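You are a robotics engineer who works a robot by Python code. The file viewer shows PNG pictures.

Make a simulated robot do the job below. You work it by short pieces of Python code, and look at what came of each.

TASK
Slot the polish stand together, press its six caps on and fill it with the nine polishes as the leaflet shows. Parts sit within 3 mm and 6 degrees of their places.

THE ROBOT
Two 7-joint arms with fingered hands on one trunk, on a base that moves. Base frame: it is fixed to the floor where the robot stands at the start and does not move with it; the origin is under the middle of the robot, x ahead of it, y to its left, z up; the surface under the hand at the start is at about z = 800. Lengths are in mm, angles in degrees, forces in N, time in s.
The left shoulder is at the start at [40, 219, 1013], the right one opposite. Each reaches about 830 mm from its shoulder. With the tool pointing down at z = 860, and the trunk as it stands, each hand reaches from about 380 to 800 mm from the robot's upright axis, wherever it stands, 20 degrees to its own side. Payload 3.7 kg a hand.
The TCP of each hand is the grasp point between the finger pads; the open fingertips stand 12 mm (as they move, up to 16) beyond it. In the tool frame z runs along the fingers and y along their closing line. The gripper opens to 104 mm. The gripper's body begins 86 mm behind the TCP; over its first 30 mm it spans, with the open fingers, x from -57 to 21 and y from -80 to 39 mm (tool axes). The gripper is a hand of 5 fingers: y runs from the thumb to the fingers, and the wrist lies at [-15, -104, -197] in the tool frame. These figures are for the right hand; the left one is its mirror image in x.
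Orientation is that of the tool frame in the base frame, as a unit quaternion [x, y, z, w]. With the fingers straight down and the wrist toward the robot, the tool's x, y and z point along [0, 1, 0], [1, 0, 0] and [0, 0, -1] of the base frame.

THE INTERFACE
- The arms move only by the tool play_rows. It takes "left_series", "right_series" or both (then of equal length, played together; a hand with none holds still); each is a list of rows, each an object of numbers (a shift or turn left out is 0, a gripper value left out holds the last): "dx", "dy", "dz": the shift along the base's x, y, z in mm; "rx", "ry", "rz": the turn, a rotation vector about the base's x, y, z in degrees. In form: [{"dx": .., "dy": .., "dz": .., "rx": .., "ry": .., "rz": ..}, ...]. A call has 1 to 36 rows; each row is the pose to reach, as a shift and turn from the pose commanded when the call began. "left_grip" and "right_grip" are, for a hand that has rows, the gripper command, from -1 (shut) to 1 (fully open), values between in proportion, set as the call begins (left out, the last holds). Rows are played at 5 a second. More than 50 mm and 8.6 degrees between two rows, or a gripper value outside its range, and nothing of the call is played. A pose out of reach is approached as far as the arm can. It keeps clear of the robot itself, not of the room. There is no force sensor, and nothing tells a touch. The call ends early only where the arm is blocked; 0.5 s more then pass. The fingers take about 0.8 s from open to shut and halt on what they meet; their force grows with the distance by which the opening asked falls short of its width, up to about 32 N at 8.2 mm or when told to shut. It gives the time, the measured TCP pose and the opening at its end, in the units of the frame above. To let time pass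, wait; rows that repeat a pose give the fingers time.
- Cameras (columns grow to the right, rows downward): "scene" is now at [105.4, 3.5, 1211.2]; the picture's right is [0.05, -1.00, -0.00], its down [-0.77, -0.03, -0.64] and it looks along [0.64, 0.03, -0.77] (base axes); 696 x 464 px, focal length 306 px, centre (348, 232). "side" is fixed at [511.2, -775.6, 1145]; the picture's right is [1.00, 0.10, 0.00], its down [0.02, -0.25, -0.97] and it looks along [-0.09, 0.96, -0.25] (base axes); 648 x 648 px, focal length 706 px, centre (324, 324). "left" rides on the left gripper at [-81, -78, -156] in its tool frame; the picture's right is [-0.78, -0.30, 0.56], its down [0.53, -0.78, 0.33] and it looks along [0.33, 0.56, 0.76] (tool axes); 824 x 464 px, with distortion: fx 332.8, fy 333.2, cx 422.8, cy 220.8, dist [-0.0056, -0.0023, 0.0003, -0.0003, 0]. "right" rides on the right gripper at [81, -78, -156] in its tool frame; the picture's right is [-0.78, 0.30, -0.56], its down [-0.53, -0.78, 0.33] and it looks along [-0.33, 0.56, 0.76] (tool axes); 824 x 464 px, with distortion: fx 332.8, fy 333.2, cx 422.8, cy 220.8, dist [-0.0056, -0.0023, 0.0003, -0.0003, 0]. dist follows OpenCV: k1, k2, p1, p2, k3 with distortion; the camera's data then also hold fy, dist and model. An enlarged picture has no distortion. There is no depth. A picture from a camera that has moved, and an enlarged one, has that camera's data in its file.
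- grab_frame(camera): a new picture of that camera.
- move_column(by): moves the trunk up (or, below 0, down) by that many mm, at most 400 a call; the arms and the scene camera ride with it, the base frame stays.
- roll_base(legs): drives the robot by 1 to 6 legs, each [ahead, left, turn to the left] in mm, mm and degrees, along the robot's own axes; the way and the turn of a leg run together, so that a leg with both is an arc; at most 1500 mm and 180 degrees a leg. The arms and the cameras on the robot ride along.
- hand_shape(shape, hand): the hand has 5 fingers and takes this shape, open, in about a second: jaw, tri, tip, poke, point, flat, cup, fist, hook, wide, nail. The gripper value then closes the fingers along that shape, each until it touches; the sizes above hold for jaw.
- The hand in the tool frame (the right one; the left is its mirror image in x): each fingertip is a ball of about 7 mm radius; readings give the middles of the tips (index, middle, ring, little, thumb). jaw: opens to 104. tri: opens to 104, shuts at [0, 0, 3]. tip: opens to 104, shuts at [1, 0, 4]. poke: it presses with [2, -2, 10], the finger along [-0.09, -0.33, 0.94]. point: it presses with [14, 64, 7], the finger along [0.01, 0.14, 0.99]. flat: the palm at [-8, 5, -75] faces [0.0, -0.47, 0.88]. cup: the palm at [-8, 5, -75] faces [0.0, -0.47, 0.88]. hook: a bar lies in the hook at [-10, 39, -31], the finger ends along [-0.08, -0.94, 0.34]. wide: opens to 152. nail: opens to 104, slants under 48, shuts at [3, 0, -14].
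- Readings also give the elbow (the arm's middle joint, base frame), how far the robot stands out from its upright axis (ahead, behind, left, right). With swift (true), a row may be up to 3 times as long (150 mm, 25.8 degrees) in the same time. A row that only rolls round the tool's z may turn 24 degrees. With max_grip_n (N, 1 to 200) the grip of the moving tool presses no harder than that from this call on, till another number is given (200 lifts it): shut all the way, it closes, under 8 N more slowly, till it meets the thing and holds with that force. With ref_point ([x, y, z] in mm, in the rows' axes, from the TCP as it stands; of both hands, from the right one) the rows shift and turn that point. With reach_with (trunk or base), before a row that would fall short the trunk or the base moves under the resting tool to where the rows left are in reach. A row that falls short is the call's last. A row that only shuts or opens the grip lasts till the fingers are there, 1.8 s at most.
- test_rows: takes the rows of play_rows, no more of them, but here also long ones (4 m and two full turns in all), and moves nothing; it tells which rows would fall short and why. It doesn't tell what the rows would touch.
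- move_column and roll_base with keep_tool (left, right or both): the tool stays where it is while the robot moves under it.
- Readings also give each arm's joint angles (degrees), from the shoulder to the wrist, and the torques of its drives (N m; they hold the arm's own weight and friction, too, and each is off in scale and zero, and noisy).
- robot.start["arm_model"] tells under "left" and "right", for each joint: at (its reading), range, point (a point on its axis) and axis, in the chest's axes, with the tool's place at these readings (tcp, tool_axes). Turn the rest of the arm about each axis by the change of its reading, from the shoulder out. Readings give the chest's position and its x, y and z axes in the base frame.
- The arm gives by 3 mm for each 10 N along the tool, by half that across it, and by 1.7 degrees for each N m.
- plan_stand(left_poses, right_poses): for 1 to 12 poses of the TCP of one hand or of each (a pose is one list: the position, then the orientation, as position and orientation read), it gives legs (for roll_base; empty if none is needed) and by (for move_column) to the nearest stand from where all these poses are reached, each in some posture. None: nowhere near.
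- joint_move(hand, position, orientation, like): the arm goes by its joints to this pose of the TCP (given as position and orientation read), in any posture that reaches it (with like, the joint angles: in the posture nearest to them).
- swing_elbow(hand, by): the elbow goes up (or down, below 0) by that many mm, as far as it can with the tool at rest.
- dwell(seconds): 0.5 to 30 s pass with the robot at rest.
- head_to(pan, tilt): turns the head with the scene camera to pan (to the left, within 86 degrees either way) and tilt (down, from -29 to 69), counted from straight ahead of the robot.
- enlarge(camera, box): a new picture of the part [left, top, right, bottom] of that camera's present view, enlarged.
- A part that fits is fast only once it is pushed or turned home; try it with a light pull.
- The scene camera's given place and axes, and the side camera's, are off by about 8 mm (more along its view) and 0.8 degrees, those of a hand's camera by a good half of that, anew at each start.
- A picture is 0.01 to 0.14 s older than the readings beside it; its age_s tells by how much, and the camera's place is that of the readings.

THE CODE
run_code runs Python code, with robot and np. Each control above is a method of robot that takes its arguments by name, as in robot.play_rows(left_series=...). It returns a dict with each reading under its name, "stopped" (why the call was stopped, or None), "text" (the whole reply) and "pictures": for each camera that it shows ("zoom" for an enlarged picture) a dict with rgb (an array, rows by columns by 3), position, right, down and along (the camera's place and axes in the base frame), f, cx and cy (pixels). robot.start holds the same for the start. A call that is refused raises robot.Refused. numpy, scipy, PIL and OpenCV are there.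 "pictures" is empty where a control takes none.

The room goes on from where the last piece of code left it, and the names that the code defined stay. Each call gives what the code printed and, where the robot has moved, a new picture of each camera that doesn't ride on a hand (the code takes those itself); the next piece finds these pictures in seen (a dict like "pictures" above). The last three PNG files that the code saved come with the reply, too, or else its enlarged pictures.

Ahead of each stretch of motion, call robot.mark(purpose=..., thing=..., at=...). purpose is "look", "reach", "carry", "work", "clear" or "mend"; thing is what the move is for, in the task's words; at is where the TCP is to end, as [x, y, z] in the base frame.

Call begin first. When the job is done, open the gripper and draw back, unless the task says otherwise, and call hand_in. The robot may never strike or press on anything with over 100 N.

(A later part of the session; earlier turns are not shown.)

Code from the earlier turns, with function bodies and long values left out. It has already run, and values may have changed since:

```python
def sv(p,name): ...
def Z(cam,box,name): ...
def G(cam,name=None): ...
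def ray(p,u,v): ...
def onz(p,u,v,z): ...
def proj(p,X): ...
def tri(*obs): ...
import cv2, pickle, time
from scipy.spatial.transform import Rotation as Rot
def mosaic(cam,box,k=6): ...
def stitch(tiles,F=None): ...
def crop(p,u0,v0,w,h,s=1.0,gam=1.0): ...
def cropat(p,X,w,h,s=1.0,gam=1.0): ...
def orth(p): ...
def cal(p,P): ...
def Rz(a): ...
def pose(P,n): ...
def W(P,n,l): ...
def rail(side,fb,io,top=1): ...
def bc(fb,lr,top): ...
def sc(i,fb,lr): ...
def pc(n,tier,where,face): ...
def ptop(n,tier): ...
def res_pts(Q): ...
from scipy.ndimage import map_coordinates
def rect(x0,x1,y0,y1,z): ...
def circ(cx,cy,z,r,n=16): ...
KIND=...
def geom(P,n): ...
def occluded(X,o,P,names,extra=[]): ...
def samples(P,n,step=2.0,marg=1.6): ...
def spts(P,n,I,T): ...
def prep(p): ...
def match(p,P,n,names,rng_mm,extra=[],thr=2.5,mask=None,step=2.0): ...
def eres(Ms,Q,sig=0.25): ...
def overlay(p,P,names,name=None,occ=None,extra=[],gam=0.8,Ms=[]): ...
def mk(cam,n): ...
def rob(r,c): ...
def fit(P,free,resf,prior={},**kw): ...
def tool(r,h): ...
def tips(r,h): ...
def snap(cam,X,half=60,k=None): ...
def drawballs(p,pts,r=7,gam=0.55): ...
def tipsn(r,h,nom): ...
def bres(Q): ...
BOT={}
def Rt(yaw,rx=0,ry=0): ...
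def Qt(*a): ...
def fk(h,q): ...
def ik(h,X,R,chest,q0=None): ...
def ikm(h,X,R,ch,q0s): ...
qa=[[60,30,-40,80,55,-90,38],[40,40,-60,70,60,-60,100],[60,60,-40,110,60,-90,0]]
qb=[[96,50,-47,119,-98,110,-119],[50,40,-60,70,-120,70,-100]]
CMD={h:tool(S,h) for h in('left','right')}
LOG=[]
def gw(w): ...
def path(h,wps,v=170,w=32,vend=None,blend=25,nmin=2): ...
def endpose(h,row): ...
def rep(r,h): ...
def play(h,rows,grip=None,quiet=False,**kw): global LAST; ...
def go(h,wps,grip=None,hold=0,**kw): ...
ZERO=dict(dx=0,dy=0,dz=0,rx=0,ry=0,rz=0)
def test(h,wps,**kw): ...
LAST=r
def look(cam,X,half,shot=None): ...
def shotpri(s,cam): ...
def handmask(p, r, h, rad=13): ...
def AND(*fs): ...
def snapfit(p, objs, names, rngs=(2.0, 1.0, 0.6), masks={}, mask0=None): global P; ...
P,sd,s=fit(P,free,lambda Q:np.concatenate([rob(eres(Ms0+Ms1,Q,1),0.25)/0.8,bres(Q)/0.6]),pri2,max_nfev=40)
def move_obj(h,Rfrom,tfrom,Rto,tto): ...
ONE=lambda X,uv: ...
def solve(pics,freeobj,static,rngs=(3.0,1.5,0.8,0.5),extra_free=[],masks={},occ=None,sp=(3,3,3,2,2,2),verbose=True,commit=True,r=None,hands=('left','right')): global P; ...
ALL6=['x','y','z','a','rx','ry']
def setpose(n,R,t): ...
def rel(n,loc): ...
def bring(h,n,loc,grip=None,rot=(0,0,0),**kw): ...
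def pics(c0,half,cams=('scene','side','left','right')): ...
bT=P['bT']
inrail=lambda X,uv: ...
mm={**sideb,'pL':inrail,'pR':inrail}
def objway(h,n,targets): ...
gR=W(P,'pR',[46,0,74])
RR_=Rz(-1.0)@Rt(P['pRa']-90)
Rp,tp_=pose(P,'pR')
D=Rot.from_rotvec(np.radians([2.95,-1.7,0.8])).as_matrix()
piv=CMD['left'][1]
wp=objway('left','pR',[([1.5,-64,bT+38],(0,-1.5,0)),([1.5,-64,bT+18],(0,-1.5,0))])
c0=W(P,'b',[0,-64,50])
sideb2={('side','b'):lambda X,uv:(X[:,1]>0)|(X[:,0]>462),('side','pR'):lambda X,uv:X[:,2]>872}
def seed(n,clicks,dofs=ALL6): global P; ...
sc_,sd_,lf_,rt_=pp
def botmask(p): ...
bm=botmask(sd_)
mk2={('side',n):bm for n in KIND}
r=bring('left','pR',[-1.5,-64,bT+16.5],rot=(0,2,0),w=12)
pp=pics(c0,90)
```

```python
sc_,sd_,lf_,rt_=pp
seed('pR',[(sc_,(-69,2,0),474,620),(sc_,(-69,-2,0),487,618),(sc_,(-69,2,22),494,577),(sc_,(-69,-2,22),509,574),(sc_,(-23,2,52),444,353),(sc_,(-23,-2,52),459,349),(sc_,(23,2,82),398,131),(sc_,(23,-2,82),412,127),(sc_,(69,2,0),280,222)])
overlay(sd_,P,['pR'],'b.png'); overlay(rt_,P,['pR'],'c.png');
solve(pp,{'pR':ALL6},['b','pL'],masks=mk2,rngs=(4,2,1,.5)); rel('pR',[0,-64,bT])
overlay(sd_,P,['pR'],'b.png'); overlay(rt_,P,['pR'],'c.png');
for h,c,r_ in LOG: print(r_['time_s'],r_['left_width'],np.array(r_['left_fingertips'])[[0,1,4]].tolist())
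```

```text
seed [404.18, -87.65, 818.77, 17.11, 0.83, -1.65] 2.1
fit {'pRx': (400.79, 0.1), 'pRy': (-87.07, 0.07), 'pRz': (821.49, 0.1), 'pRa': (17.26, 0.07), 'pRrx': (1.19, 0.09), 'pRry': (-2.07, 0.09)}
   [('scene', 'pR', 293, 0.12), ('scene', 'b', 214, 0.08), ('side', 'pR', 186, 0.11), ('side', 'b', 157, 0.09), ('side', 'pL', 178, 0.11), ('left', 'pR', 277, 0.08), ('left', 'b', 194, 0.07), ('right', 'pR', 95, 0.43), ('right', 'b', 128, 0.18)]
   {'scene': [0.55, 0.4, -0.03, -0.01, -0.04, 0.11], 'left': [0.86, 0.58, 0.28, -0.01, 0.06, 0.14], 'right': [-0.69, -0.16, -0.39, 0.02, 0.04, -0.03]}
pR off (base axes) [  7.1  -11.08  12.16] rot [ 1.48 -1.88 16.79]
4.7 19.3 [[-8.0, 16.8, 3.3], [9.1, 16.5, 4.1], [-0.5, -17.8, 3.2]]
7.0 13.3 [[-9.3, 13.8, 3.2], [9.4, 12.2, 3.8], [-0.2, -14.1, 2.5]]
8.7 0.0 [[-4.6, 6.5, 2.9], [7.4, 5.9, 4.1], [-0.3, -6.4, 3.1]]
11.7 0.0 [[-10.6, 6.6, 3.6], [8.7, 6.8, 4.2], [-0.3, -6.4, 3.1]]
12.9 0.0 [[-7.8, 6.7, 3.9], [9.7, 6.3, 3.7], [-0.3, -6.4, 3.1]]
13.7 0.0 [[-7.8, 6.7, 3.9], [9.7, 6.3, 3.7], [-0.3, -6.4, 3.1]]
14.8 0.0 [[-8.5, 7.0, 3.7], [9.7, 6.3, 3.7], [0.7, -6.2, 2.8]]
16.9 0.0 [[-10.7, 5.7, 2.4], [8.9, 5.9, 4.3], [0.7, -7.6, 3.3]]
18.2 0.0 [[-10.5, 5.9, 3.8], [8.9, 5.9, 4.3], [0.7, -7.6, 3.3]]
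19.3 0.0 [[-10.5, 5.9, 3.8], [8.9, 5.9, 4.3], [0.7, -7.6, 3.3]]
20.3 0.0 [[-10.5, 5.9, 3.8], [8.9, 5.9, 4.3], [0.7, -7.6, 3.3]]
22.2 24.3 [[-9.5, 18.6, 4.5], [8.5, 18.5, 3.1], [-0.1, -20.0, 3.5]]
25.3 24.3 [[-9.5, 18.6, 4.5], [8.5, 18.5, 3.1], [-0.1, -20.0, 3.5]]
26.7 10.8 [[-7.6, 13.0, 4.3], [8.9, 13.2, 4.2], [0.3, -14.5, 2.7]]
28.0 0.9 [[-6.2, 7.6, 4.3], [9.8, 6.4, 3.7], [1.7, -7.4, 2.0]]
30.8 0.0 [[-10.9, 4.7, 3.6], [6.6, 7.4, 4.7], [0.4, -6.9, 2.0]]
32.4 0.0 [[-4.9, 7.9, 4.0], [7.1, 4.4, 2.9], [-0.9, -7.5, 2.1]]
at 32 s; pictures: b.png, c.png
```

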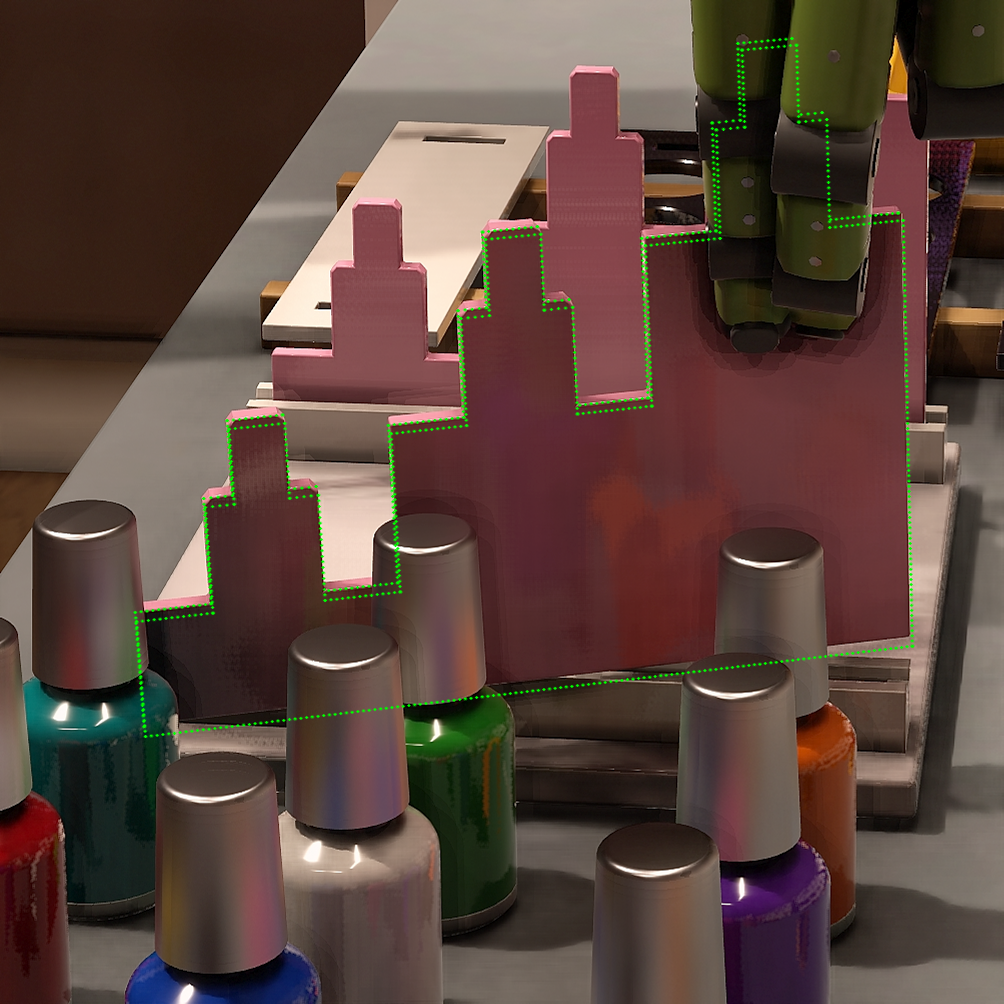

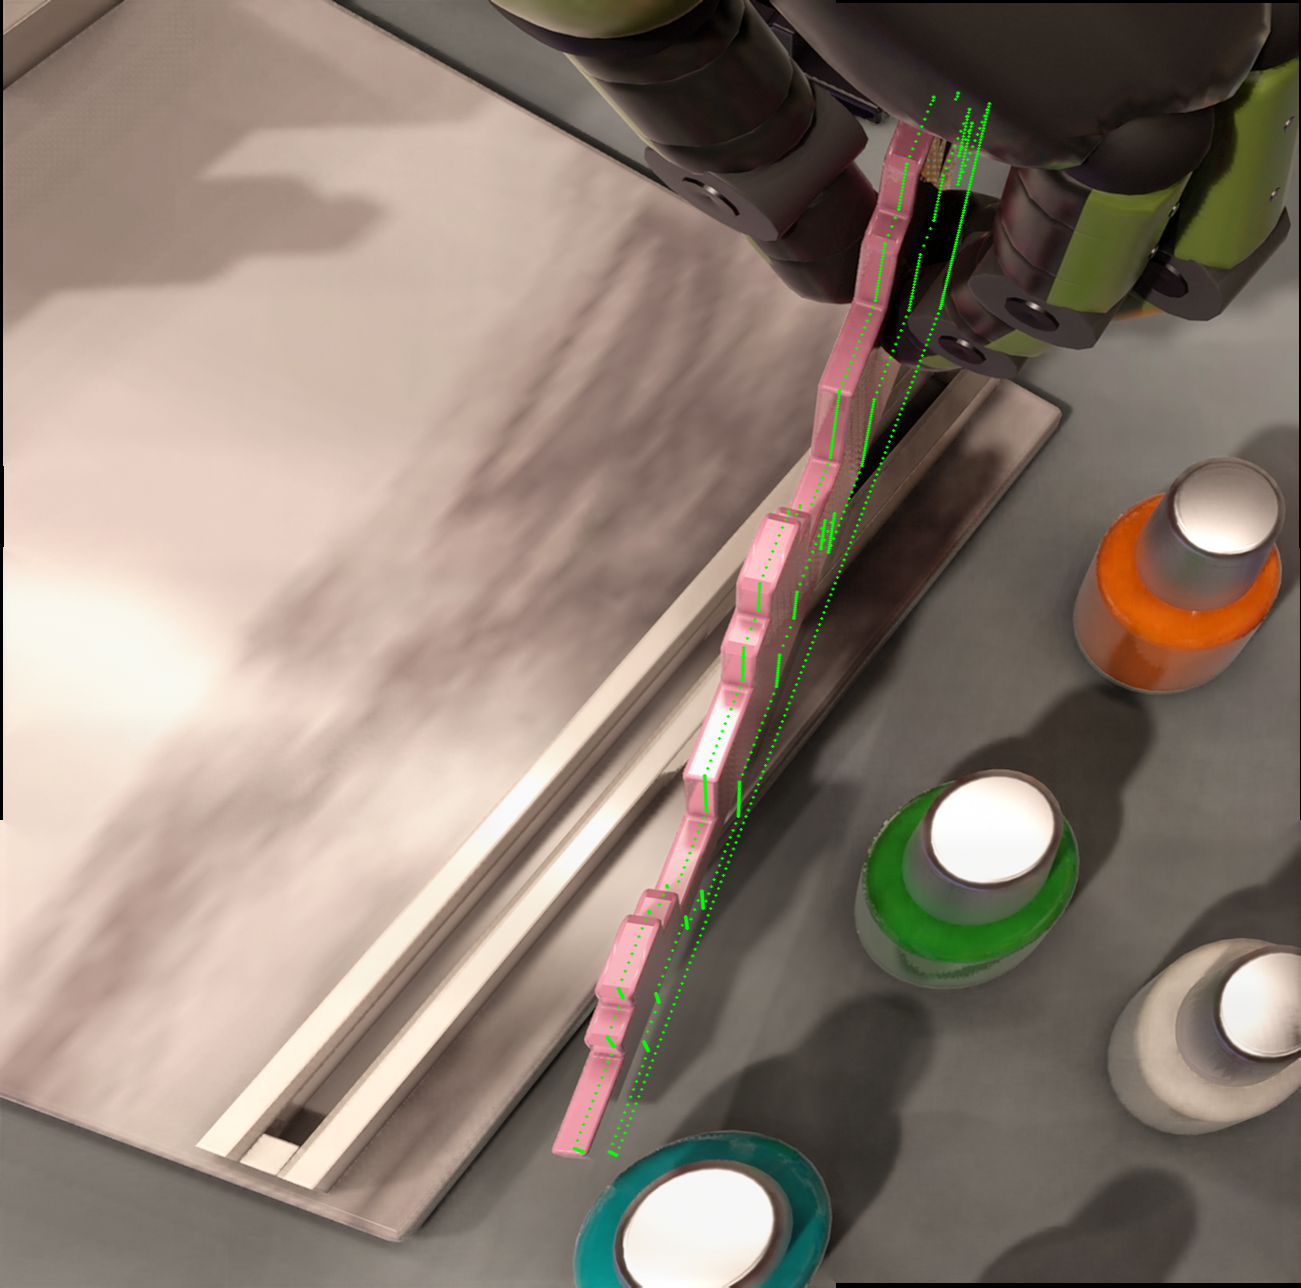

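```python
P['pRy']+=1.8; P['pRz']+=1.2; P['pRx']-=1.0
solve(pp,{'pR':ALL6},['b','pL'],masks=mk2,rngs=(2,1,.5)); rel('pR',[0,-64,bT])
t0=CMD['left'][1].copy()
wp=objway('left','pR',[([-1.5,-64,bT+19],(0,2,0))])
robot.mark(purpose='mend',thing='right side panel, turned in the pinch',at=wp[-1][0].tolist())
r=go('left',[(t0+[0,1.5,5],None)]+wp,v=25,w=9,blend=3,max_grip_n=12)
def locate(n,pp,static,masks,piv,grid):
    """coarse search of turns about the pinch, by edge support"""
    R,t=pose(P,n); best=None; I,T=samples(P,n,3); E,_=geom(P,n); L=E[I,0]+(E[I,1]-E[I,0])*T[:,None]
    dts=[]
    for p in pp:
        g=cv2.GaussianBlur(p['rgb'],(0,0),1.5); e=cv2.Canny(g,25,60); q=cal(p,P)
        X=W(P,n,L); v=~occluded(X,q['position'],P,[n])&handmask(p,LAST,'left')(X,None)&handmask(p,LAST,'right')(X,None)
        dts.append((q,cv2.distanceTransform(255-e,cv2.DIST_L2,3),v,q['f']/((t-q['position'])@q['along'])))
    def cost(x):
        D=Rot.from_rotvec(np.radians(x[:3])).as_matrix(); X=(L@R.T+t-piv)@D.T+piv+x[3:]; c=0
        for q,dt,v,s in dts:
            if v.sum()<5: continue
            uv=proj(q,X[v]); c+=np.minimum(map_coordinates(dt,[uv[:,1],uv[:,0]],order=1,mode='constant',cval=999)/s,2.0).mean()
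        return c
    from scipy.optimize import differential_evolution
    s=differential_evolution(cost,[(-a,a) for a in grid],seed=1,popsize=18,maxiter=120,tol=1e-3,polish=False,x0=np.zeros(6))
    D=Rot.from_rotvec(np.radians(s.x[:3])).as_matrix(); setpose(n,D@R,D@(t-piv)+piv+s.x[3:]); print('locate',s.x.round(1),round(s.fun/len(pp),2))
pp=pics(c0,92)
locate('pR',pp,[],{},CMD['left'][1],[6,7,20,4,3,3])
solve(pp,{'pR':ALL6},['b','pL'],masks=mk2,rngs=(1.5,.8,.5)); rel('pR',[0,-64,bT]); print(r['left_fingertips'])
overlay(pp[0],P,['pR','b'],'a.png');
```

```text
fit {'pRx': (400.53, 0.09), 'pRy': (-86.56, 0.06), 'pRz': (822.91, 0.08), 'pRa': (17.28, 0.06), 'pRrx': (1.16, 0.07), 'pRry': (-2.04, 0.08)}
   [('scene', 'pR', 295, 0.12), ('scene', 'b', 219, 0.06), ('side', 'pR', 226, 0.11), ('side', 'b', 159, 0.09), ('side', 'pL', 163, 0.1), ('left', 'pR', 278, 0.09), ('left', 'b', 194, 0.07), ('right', 'pR', 190, 0.06), ('right', 'b', 201, 0.11)]
   {'scene': [0.2, 0.27, -0.65, 0.02, -0.04, 0.01], 'left': [0.45, 0.34, -0.66, -0.04, 0.06, 0.14], 'right': [0.31, -0.39, 0.76, 0.06, 0.11, 0.01]}
pR off (base axes) [  6.84 -10.56  13.58] rot [ 1.45 -1.86 16.81]
left t 35.2 pos [440.6 -76.8 900. ] err [-1.9 -0.7  1.4] rot [-0.38 -0.01  0.1 ] w 0.0 q [74.0, 9.0, -51.0, 82.0, 94.0, -88.0, -28.0] chest [2.0, -0.2, 1011.1]  
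locate [-1.5  2.4 -9.2 -1.7 -0.6  1.3] 0.55
fit {'pRx': (387.78, 0.09), 'pRy': (-70.28, 0.06), 'pRz': (830.3, 0.09), 'pRa': (-8.8, 0.05), 'pRrx': (-1.74, 0.07), 'pRry': (4.25, 0.08)}
   [('scene', 'pR', 282, 0.07), ('scene', 'b', 230, 0.1), ('side', 'pR', 260, 0.12), ('side', 'b', 182, 0.09), ('side', 'pL', 110, 0.12), ('left', 'pR', 294, 0.08), ('left', 'b', 123, 0.08), ('right', 'pR', 260, 0.08), ('right', 'b', 197, 0.06)]
   {'scene': [-0.13, 0.09, -0.33, 0.02, 0.0, -0.02], 'left': [1.14, 0.3, -0.81, -0.05, 0.11, 0.01], 'right': [0.94, -0.65, 0.28, -0.03, 0.05, 0.0]}
pR off (base axes) [-5.78  5.82 20.97] rot [-1.39  4.38 -9.26]
[[-8.9, 5.9, 4.4], [8.1, 5.7, 3.4], [24.8, -3.5, -65.7], [37.1, -4.6, -71.5], [-0.8, -8.4, 2.4]]
at 35 s; pictures: scene, side, a.png
```

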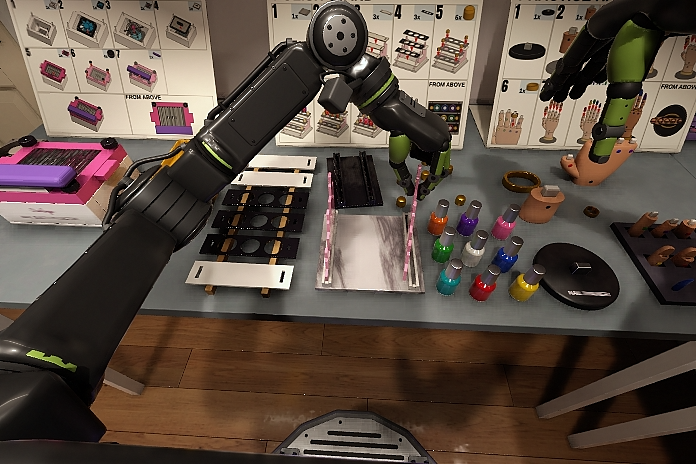

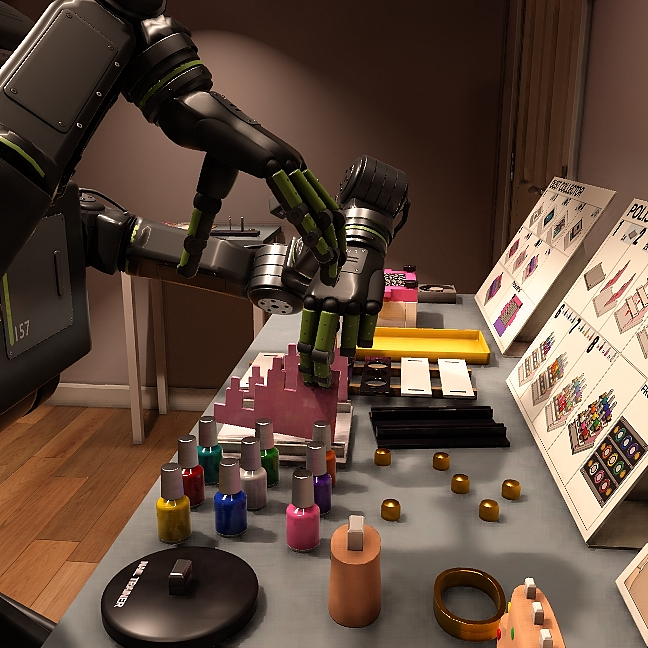

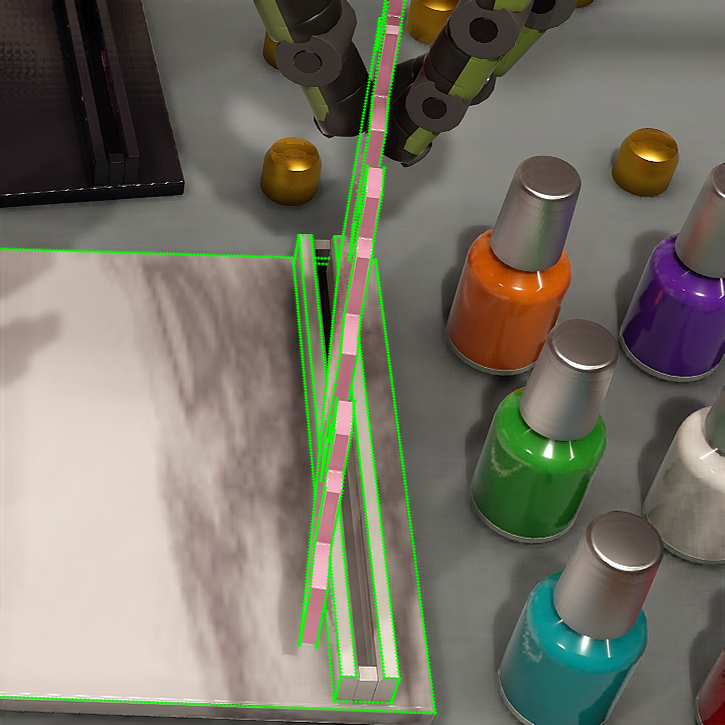

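```python
r=bring('left','pR',[-1.5,-64,bT+16.8],rot=(0,2.2,0),w=7)
robot.mark(purpose='carry',thing='right side panel',at=(CMD['left'][1]-[0,0,15]).tolist())
pp=pics(c0,92)
locate('pR',pp,[],{},CMD['left'][1],[5,5,18,3,3,3])
solve(pp,{'pR':ALL6},['b','pL'],masks=mk2,rngs=(1.5,.8,.5)); rel('pR',[0,-64,bT]); print(r['left_fingertips'])
overlay(pp[0],P,['pR','b'],'a.png');
```

```text
left t 37.2 pos [444.8 -74.9 897.3] err [0.3 0.2 0.9] rot [-0.1   0.14 -0.27] w 0.2 q [74.0, 11.0, -52.0, 88.0, 87.0, -85.0, -18.0] chest [1.9, -0.0, 1011.1]  
locate [-0.   0.5  0.1  0.6  1.4  0.6] 0.54
fit {'pRx': (392.38, 0.09), 'pRy': (-75.22, 0.06), 'pRz': (826.1, 0.1), 'pRa': (0.57, 0.05), 'pRrx': (-0.04, 0.07), 'pRry': (2.33, 0.09)}
   [('scene', 'pR', 283, 0.06), ('scene', 'b', 195, 0.06), ('side', 'pR', 252, 0.17), ('side', 'b', 175, 0.08), ('side', 'pL', 146, 0.1), ('left', 'pR', 291, 0.1), ('left', 'b', 137, 0.08), ('right', 'pR', 261, 0.08), ('right', 'b', 183, 0.11)]
   {'scene': [-0.0, 0.21, -0.6, 0.03, -0.01, -0.01], 'left': [1.57, 0.35, 0.54, -0.01, 0.07, 0.06], 'right': [0.94, -0.37, 0.57, 0.02, 0.06, 0.04]}
pR off (base axes) [-1.22  0.84 16.77] rot [-0.05  2.33  0.11]
[[-8.9, 5.9, 4.4], [8.1, 5.7, 3.4], [24.8, -3.5, -65.7], [37.1, -4.6, -71.5], [-0.8, -8.4, 2.4]]
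at 37 s; pictures: scene, side, a.png
```

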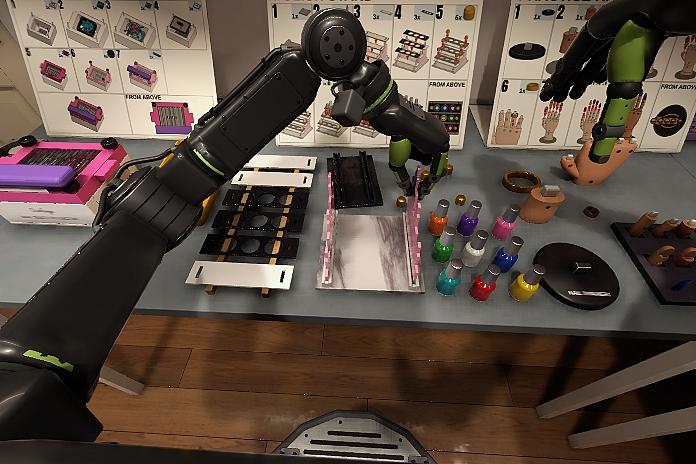

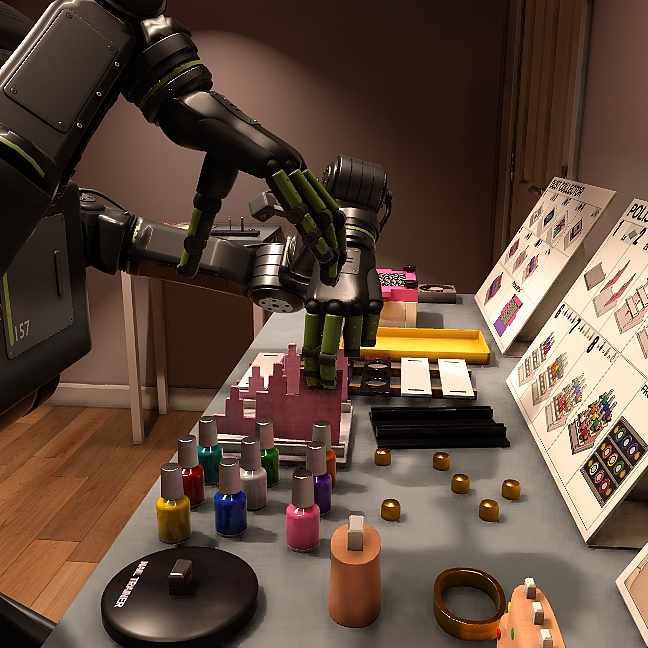

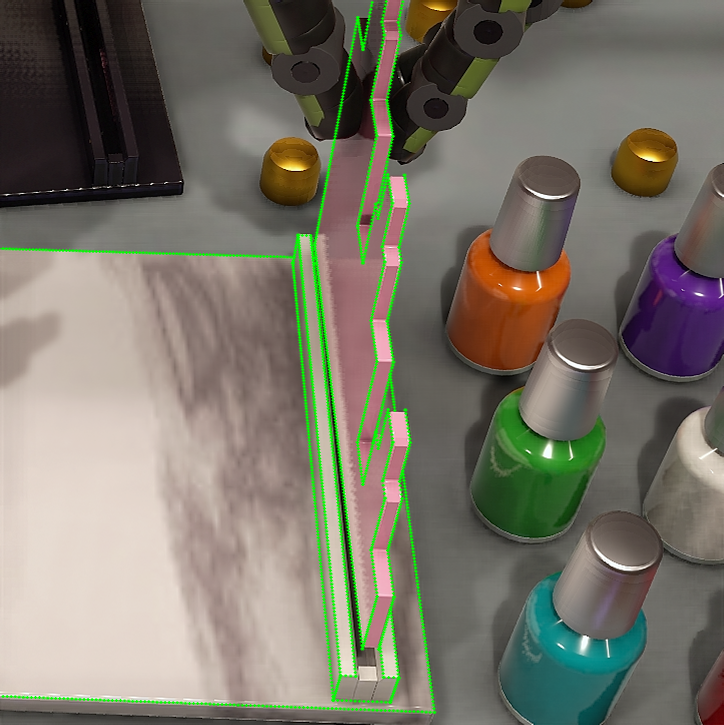

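```python
wp=objway('left','pR',[([-1.5,-64,bT+15],(0,2.3,0)),([-1.3,-64,bT+8.6],(0,2.3,0)),([0.7,-64,bT+8.3],(0,2.3,0)),([0.6,-64,bT+4.8],(0,0,0))])
robot.mark(purpose='work',thing='right side panel into its groove',at=wp[-1][0].tolist())
r=go('left',wp,v=12,w=3.5,blend=0.8)
mk2['pR']=inrail
pp=pics(c0,92)
solve(pp,{'pR':ALL6},['b','pL'],masks=mk2,rngs=(3,1.5,.8,.5)); rel('pR',[0,-64,bT]); print(r['left_fingertips'])
overlay(pp[1],P,['pR','b'],'a.png');
```

```text
left t 39.4 pos [441.6 -75.8 887.5] err [-1.9  0.3  1. ] rot [ 0.08  0.3  -0.21] w 0.2 q [73.0, 12.0, -53.0, 91.0, 85.0, -83.0, -18.0] chest [1.9, -0.1, 1011.1]  
fit {'pRx': (393.99, 0.1), 'pRy': (-75.93, 0.11), 'pRz': (814.44, 0.09), 'pRa': (0.54, 0.08), 'pRrx': (-0.15, 0.11), 'pRry': (0.28, 0.09)}
   [('scene', 'pR', 238, 0.09), ('scene', 'b', 207, 0.07), ('side', 'pR', 208, 0.11), ('side', 'b', 170, 0.08), ('side', 'pL', 138, 0.11), ('left', 'pR', 235, 0.08), ('left', 'b', 148, 0.04), ('right', 'pR', 189, 0.09), ('right', 'b', 169, 0.07)]
   {'scene': [-0.15, 0.14, -0.52, 0.02, 0.0, -0.03], 'left': [0.12, -0.28, -0.44, 0.01, 0.01, -0.02], 'right': [0.74, -0.51, 0.84, 0.03, 0.07, 0.06]}
pR off (base axes) [0.39 0.12 5.11] rot [-0.15  0.28  0.07]
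[[-8.9, 5.9, 4.4], [8.1, 5.7, 3.4], [24.8, -3.5, -65.7], [37.1, -4.6, -71.5], [-0.8, -8.4, 2.4]]
at 39 s; pictures: scene, side, a.png
```

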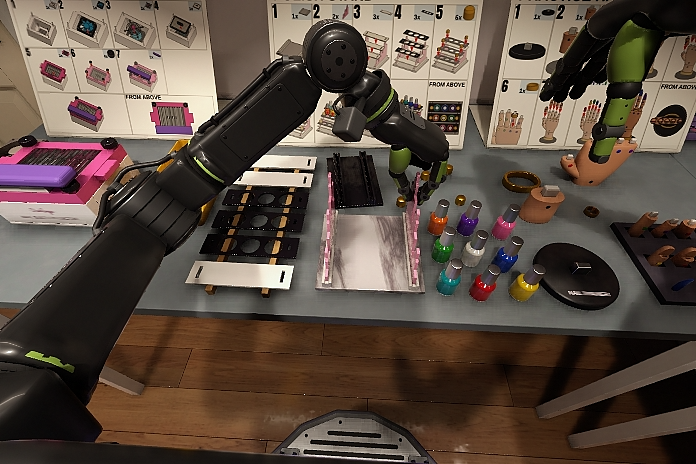

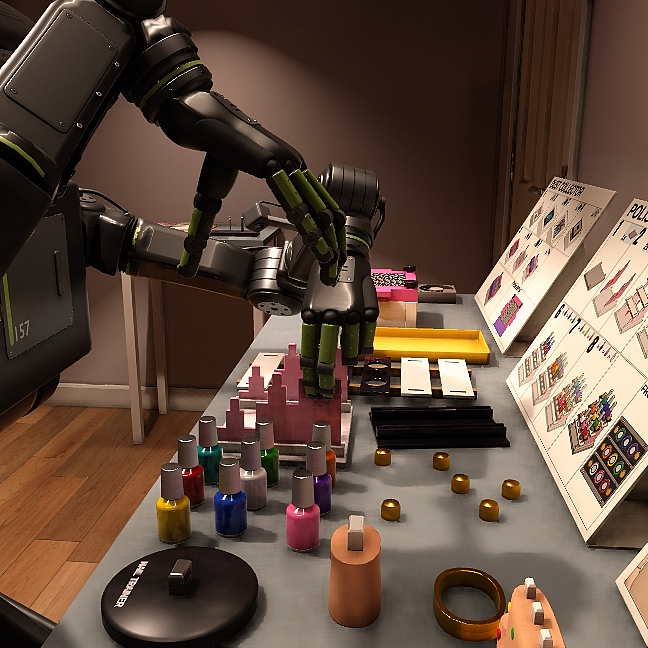

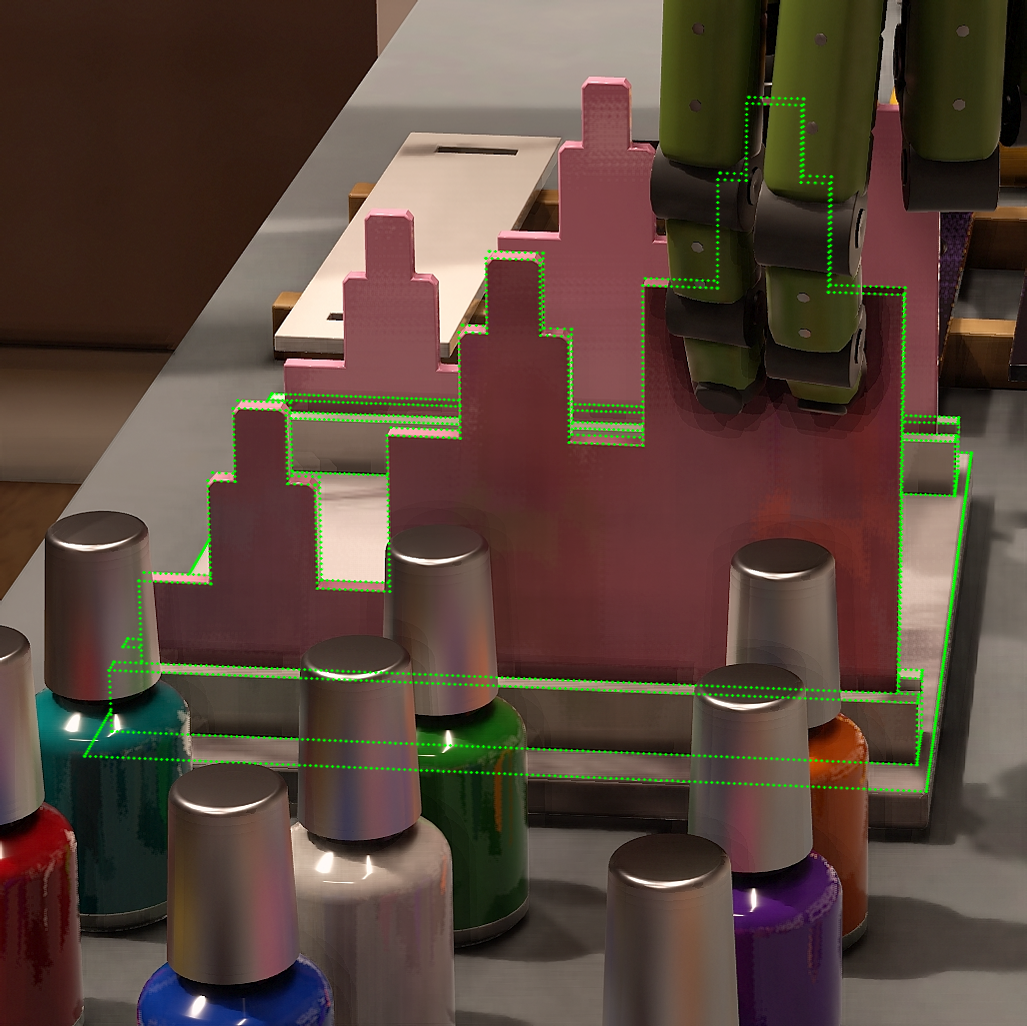

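```python
t0=CMD['left'][1].copy()
r=go('left',[(t0+[-0.1,-0.1,-7.3],None)],v=16,hold=1)
t0=CMD['left'][1].copy()
robot.mark(purpose='clear',thing='right side panel',at=(t0+[0,0,80]).tolist())
r=play('left',[ZERO,ZERO,dict(ZERO,dz=1)],grip=gw(24))
r=go('left',[(t0+[0,0,80],None)],v=120)
setpose('pR',Rz(P['ba']),W(P,'b',[0.3,-64,bT]))
pp=pics(W(P,'b',[0,0,50]),120,('scene','side','right'))
solve(pp,{'pR':ALL6,'pL':ALL6},['b'],masks=mk2,rngs=(2,1,.5)); rel('pR',[0,-64,bT]); rel('pL',[0,64,bT])
L=[([330,183,817],0),([330,183,880],0),([605,180,817],0),([347,-12,832],0),([347,-12,900],0),([385,136,817],-90),([495,134,817],-90),([347,-58,852],-90),([439,-58,950],-90)]
RR=[([635,-130,810],10),([508,-70,810],10),([347,52,862],10),([347,-76,862],10),([439,52,950],10),([324,-175,855],10),([328,-234,855],10),([328,-234,930],10),([439,26,990],10)]
for ch in ([-70,0,1013],[-100,0,1013],[-100,0,1073],[-130,0,1013],[-130,0,1073]):
    print(ch,[int(ikm('left',X,Rt(y),ch,qa)[0]) for X,y in L],[int(ikm('right',X,Rt(y),ch,qb[:1])[0]) for X,y in RR],[int(ikm('right',X,Rt(45),ch,qa)[0]) for X,y in RR])
print(ikm('left',[330,183,817],Rt(0),[-100,0,1013],qa)[1:])
```

```text
left t 40.7 pos [440.6 -75.7 883.4] err [-2.8  0.5  4.2] rot [-0.03  0.3  -0.21] w 0.3 q [72.0, 12.0, -53.0, 91.0, 85.0, -83.0, -18.0] chest [1.6, -0.1, 1011.1]  
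left t 42.4 pos [442.5 -74.6 881. ] err [-0.9  1.6  0.8] rot [ 0.08  0.3  -0.21] w 25.2 q [72.0, 12.0, -53.0, 91.0, 85.0, -83.0, -18.0] chest [1.9, -0.1, 1011.1]  
left t 44.0 pos [441.  -75.9 961. ] err [-2.4  0.3  1.8] rot [ 0.08  0.3  -0.21] w 25.2 q [82.0, 10.0, -50.0, 86.0, 90.0, -88.0, -15.0] chest [1.9, -0.2, 1011.1]  
fit {'pRx': (393.93, 0.1), 'pRy': (-75.84, 0.11), 'pRz': (809.16, 0.08), 'pRa': (0.63, 0.07), 'pRrx': (0.06, 0.1), 'pRry': (-0.02, 0.08), 'pLx': (392.9, 0.11), 'pLy': (51.85, 0.13), 'pLz': (809.21, 0.1), 'pLa': (0.33, 0.08), 'pLrx': (-0.03, 0.12), 'pLry': (-0.01, 0.09)}
   [('scene', 'pR', 253, 0.1), ('scene', 'pL', 249, 0.07), ('scene', 'b', 414, 0.1), ('side', 'pR', 261, 0.1), ('side', 'pL', 235, 0.11), ('side', 'b', 179, 0.09), ('right', 'pR', 210, 0.11), ('right', 'pL', 66, 0.08), ('right', 'b', 279, 0.1)]
   {'scene': [-0.1, -0.04, -0.01, 0.01, -0.0, -0.04], 'right': [0.84, -0.52, 0.44, -0.01, 0.07, 0.06]}
pR off (base axes) [ 0.34  0.21 -0.17] rot [ 0.06 -0.02  0.16]
pL off (base axes) [ 0.34 -0.1  -0.12] rot [-0.03 -0.01 -0.13]
[-70, 0, 1013] [6, 7, 47, 26, 28, 41, 33, 44, 34] [19, 46, 30, 15, 34, 6, 8, 12, 38] [23, 51, 30, 20, 40, 14, 18, 22, 42]
[-100, 0, 1013] [12, 14, 45, 31, 33, 39, 31, 42, 29] [6, 46, 35, 21, 32, 12, 14, 18, 36] [-146, 49, 36, 26, 38, 21, 24, 28, 41]
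[-100, 0, 1073] [13, 12, 43, 30, 31, 42, 34, 42, 31] [4, 43, 34, 21, 33, 12, 13, 14, 37] [-173, 48, 36, 26, 39, 20, 24, 25, 43]
[-130, 0, 1013] [19, 20, 33, 33, 33, 37, 25, 39, 23] [-148, 42, 35, 28, 30, 19, 20, 24, 33] [-355, 44, 43, 33, 35, 27, 31, 34, 37]
[-130, 0, 1073] [20, 19, 31, 32, 33, 40, 22, 39, 26] [-172, 43, 34, 27, 31, 18, 20, 21, 35] [-386, 43, 43, 33, 36, 27, 31, 31, 39]
(array([ 89.47,  57.07, -89.37, 131.48,  54.07, -80.99,  77.22]), np.float64(0.0013497628329950913), np.float64(12.518542946036717), array([[ -61.6 ,  150.8 , 1013.6 ],
       [ -61.6 ,  219.4 , 1013.6 ],
       [  -9.92,  299.25, 1013.16],
       [ 127.57,  474.7 , 1012.3 ],
       [ 172.1 ,  389.83, 1012.88],
       [ 225.63,  198.03, 1014.23],
       [ 258.74,  198.05,  970.26]]))
at 44 s; pictures: scene, side, 622_zoom.png, 623_zoom.png, 624_zoom.png
```

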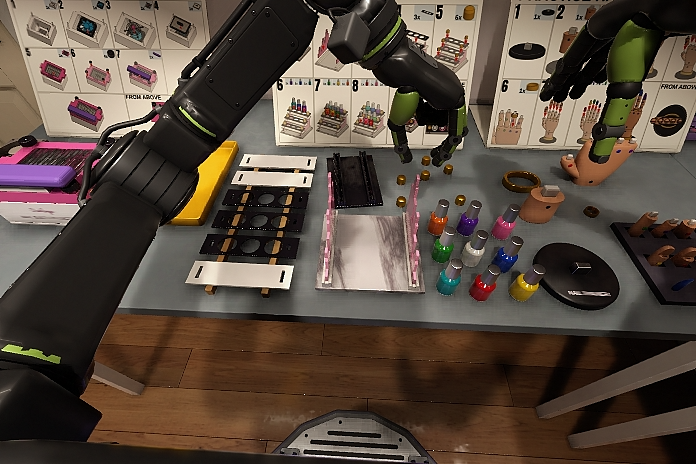

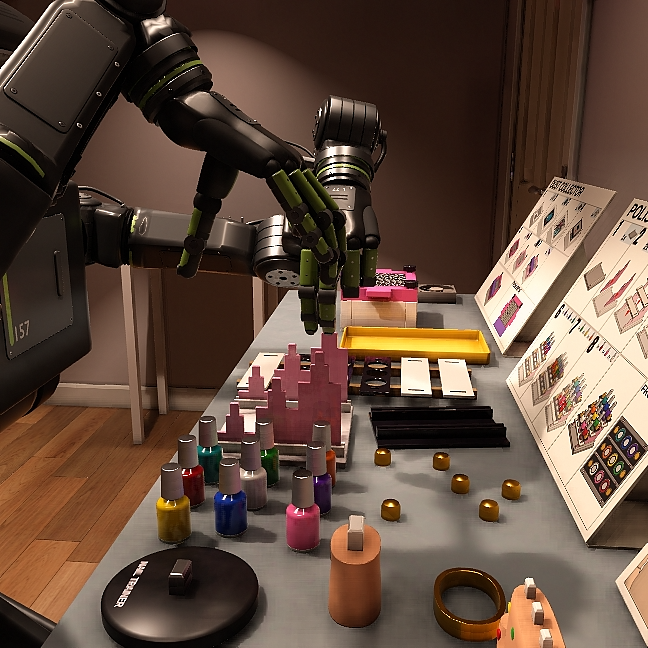

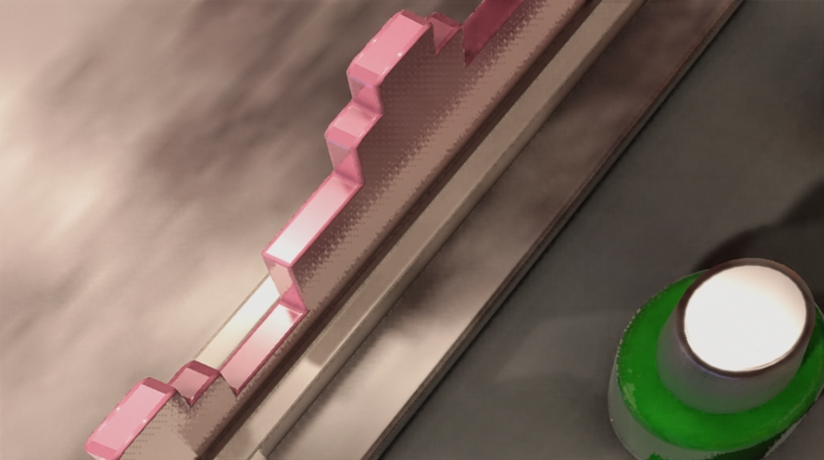

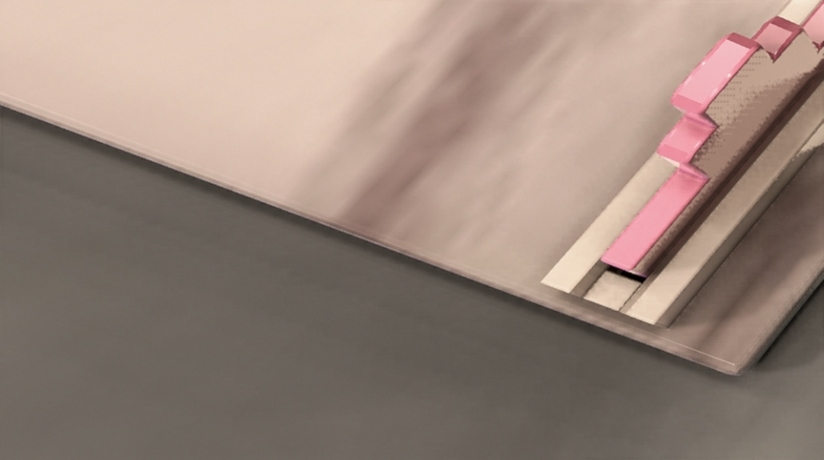

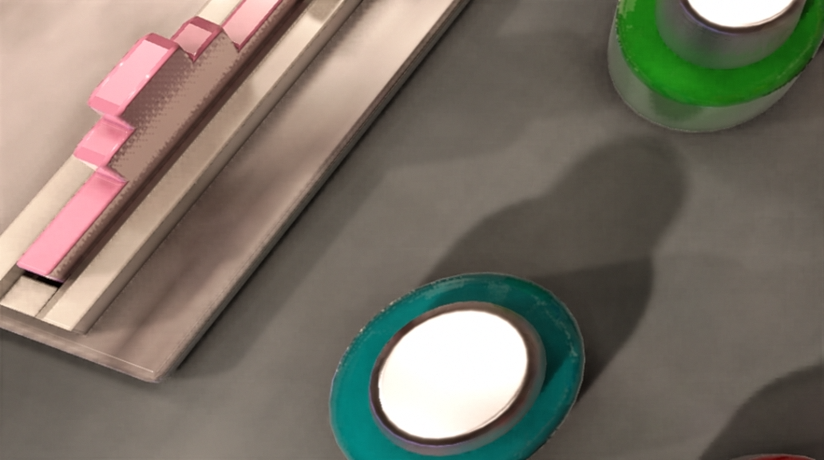

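```python
robot.mark(purpose='reach',thing='front white shelf',at=[330,179,819])
r=robot.roll_base(legs=[[-85,0,0]]); LAST=r
print(r['stopped'],r['robot x, y, heading'],r['chest position'],r['chest axes'])
old={h:CMD[h] for h in CMD}
for h in CMD: print(h,tool(r,h)[1]-CMD[h][1],np.degrees(Rot.from_matrix(tool(r,h)[0]@CMD[h][0].T).as_rotvec()))
pp=[look('scene',[450,70,830],200),look('right',W(P,'b',[0,0,50]),110),look('side',[450,60,830],170)]
Q=solve(pp,{},['b','pR','pL','s0','s1','s2','s3','s4','s5'],masks=mk2,rngs=(1.5,1,.5))
overlay(pp[0],P,['b','pR','pL','s0','s1','s2','s3','s4','s5'],'a.png');
```

```text
None [-87.2, -2.0, 0.1] [-81.7, -1.4, 1011.8] [[1.0, -0.001, -0.0018], [0.001, 1.0, 0.0012], [0.0018, -0.0012, 1.0]]
left [-84.07   1.23   0.84] [ 0.08  0.3  -0.21]
right [-82.5  -2.   -0.2] [ 0.08  0.08 -0.08]
fit {}
   [('scene', 'b', 419, 0.12), ('scene', 'pR', 199, 0.11), ('scene', 'pL', 244, 0.09), ('scene', 's0', 204, 0.04), ('scene', 's1', 271, 0.11), ('scene', 's2', 293, 0.09), ('scene', 's3', 297, 0.12), ('scene', 's4', 267, 0.07), ('scene', 's5', 267, 0.08), ('right', 'b', 221, 0.09), ('right', 'pR', 97, 0.14), ('right', 'pL', 107, 0.06), ('right', 's2', 46, 0.11), ('side', 'b', 180, 0.1), ('side', 'pR', 263, 0.09), ('side', 'pL', 260, 0.1), ('side', 's0', 211, 0.04), ('side', 's1', 29, 0.08), ('side', 's2', 134, 0.15), ('side', 's3', 296, 0.13), ('side', 's4', 268, 0.06), ('side', 's5', 252, 0.06)]
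   {'scene': [0.11, 0.22, -0.4, 0.0, -0.01, -0.02], 'right': [0.97, 0.04, -0.87, 0.03, 0.02, 0.01]}
at 46 s; pictures: scene, side, a.png
```

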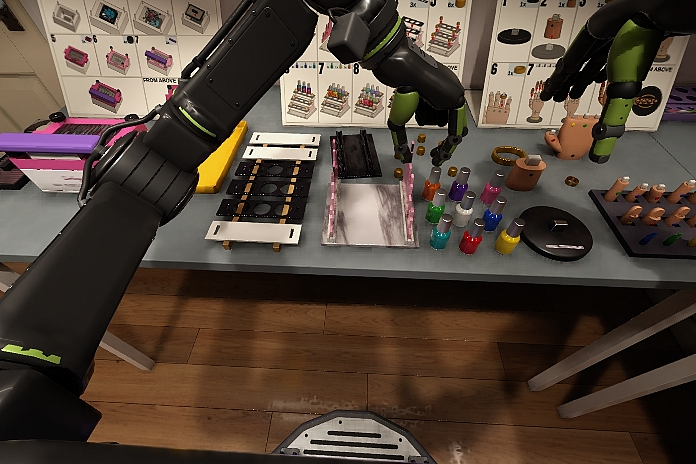

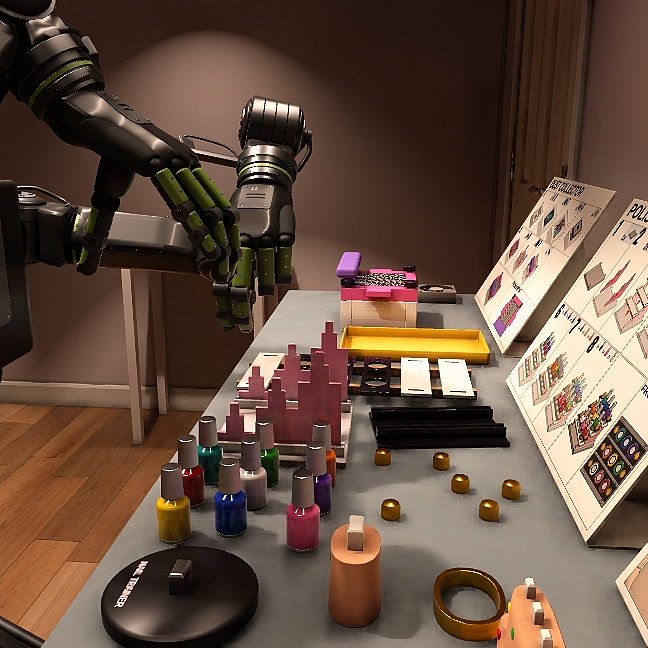

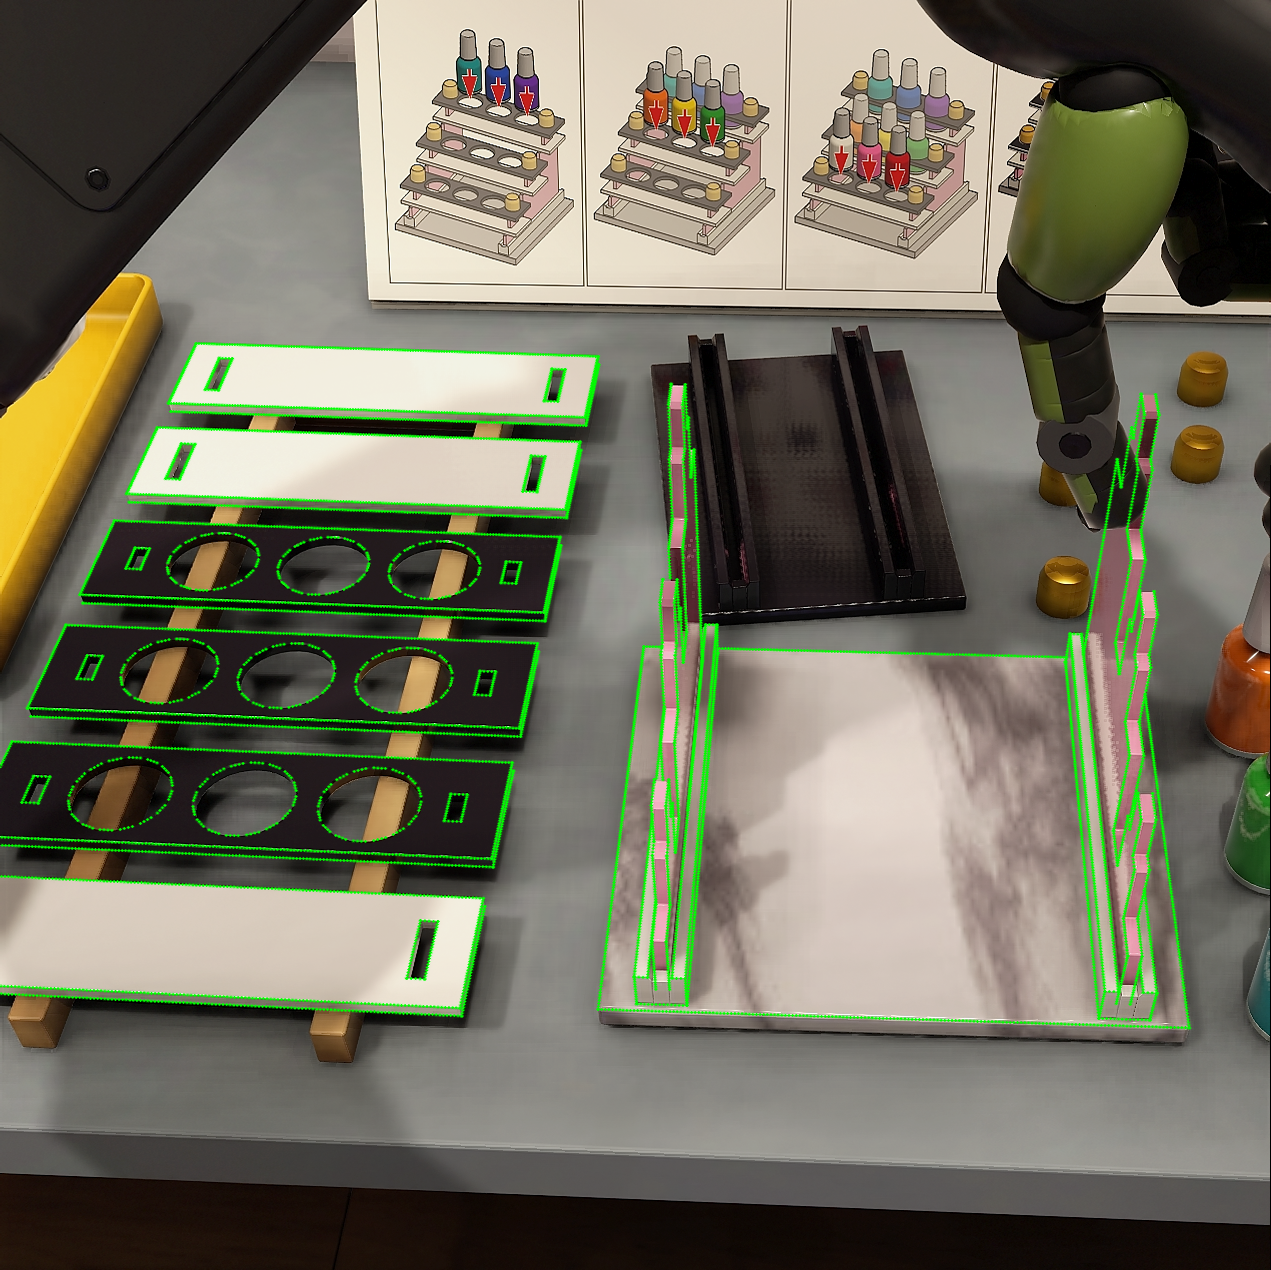

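```python
for h in CMD: CMD[h]=(CMD[h][0],CMD[h][1]+[-83.2,-0.8,0])
def truetool(p,h,r=None,Q=None):
    Q=Q or P; r=r or LAST; q1=cal(p,Q); p0=dict(p); p0.pop('shot'); q0=cal(p0,Q)
    D=orth(q1)@orth(q0).T; R,t=tool(r,h); return D@R,D@(t-q0['position'])+q1['position']
g0=W(P,'s0',[0,-4,0]); g0[2]=818.7; Rg=Rt(P['s0a'])
wp=[([345,110,955],Rt(-25)),(g0+[-3,0,70],Rg),(g0+[-3,0,16],Rg)]
test('left',wp+[(g0,Rg)])
robot.mark(purpose='reach',thing='front white shelf',at=g0.tolist())
r=go('left',wp,grip=gw(47),v=170,w=36,blend=40)
pp=[look('left',g0+[30,-30,0],75),look('side',g0+[10,0,10],70),look('scene',g0+[30,0,0],100)]
solve(pp,{},['s0','s1','s2'],occ=['s0','s1','s2','pL','pR'],masks=mk2,rngs=(1.5,1,.5))
Rtt,ttt=truetool(pp[0],'left'); print('true',ttt,ttt-CMD['left'][1],np.degrees(Rot.from_matrix(Rtt@CMD['left'][0].T).as_rotvec()))
tl=np.array(r['left_fingertips'])@Rtt.T+ttt; print(r['left_fingertips']); print((tl-pose(P,'s0')[1])@pose(P,'s0')[0])
for m,nm in zip(pp,('a.png','b.png','c.png')):
    m2=dict(m); m2['rgb']=drawballs(m,tl[[0,1,4]],gam=0.7); overlay(m2,P,['s0','s1'],nm,gam=1)
```

```text
every row is in reach
left fingertips at the last pose, as now bent (base frame): [[347.0, 171.0, 816.0], [348.0, 189.0, 816.0], [322.0, 206.0, 876.0], [321.0, 217.0, 882.0], [308.0, 181.0, 817.0]]
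left t 49.8 pos [324.2 180.5 834.3] err [-3.   1.5 -0.4] rot [-0.16  0.16 -0.18] w 45.5 q [67.0, 54.0, -59.0, 136.0, 53.0, -97.0, 69.0] chest [-83.0, 0.0, 1010.7]  
fit {}
   [('left', 's0', 161, 0.06), ('left', 's1', 155, 0.08), ('left', 's2', 146, 0.1), ('side', 's0', 148, 0.05), ('side', 's1', 29, 0.08), ('scene', 's0', 219, 0.05), ('scene', 's1', 143, 0.06), ('scene', 's2', 127, 0.09)]
   {'left': [0.39, 0.5, 0.44, -0.01, 0.04, 0.05], 'scene': [0.13, 0.0, -0.24, -0.01, -0.0, -0.02]}
true [323.86 180.55 833.51] [-3.31  1.53 -1.19] [-0.16  0.21 -0.23]
[[-9.6, 30.4, 4.1], [8.9, 30.0, 4.3], [24.5, -7.0, -56.4], [35.8, -7.4, -61.0], [-0.1, -31.0, 2.5]]
[[ 24.02 -12.28  12.11]
 [ 23.69   6.22  11.86]
 [-13.02  22.14  72.65]
 [-13.36  33.45  77.22]
 [-37.33  -2.54  13.91]]
at 50 s; pictures: scene, side, a.png, b.png, c.png
```

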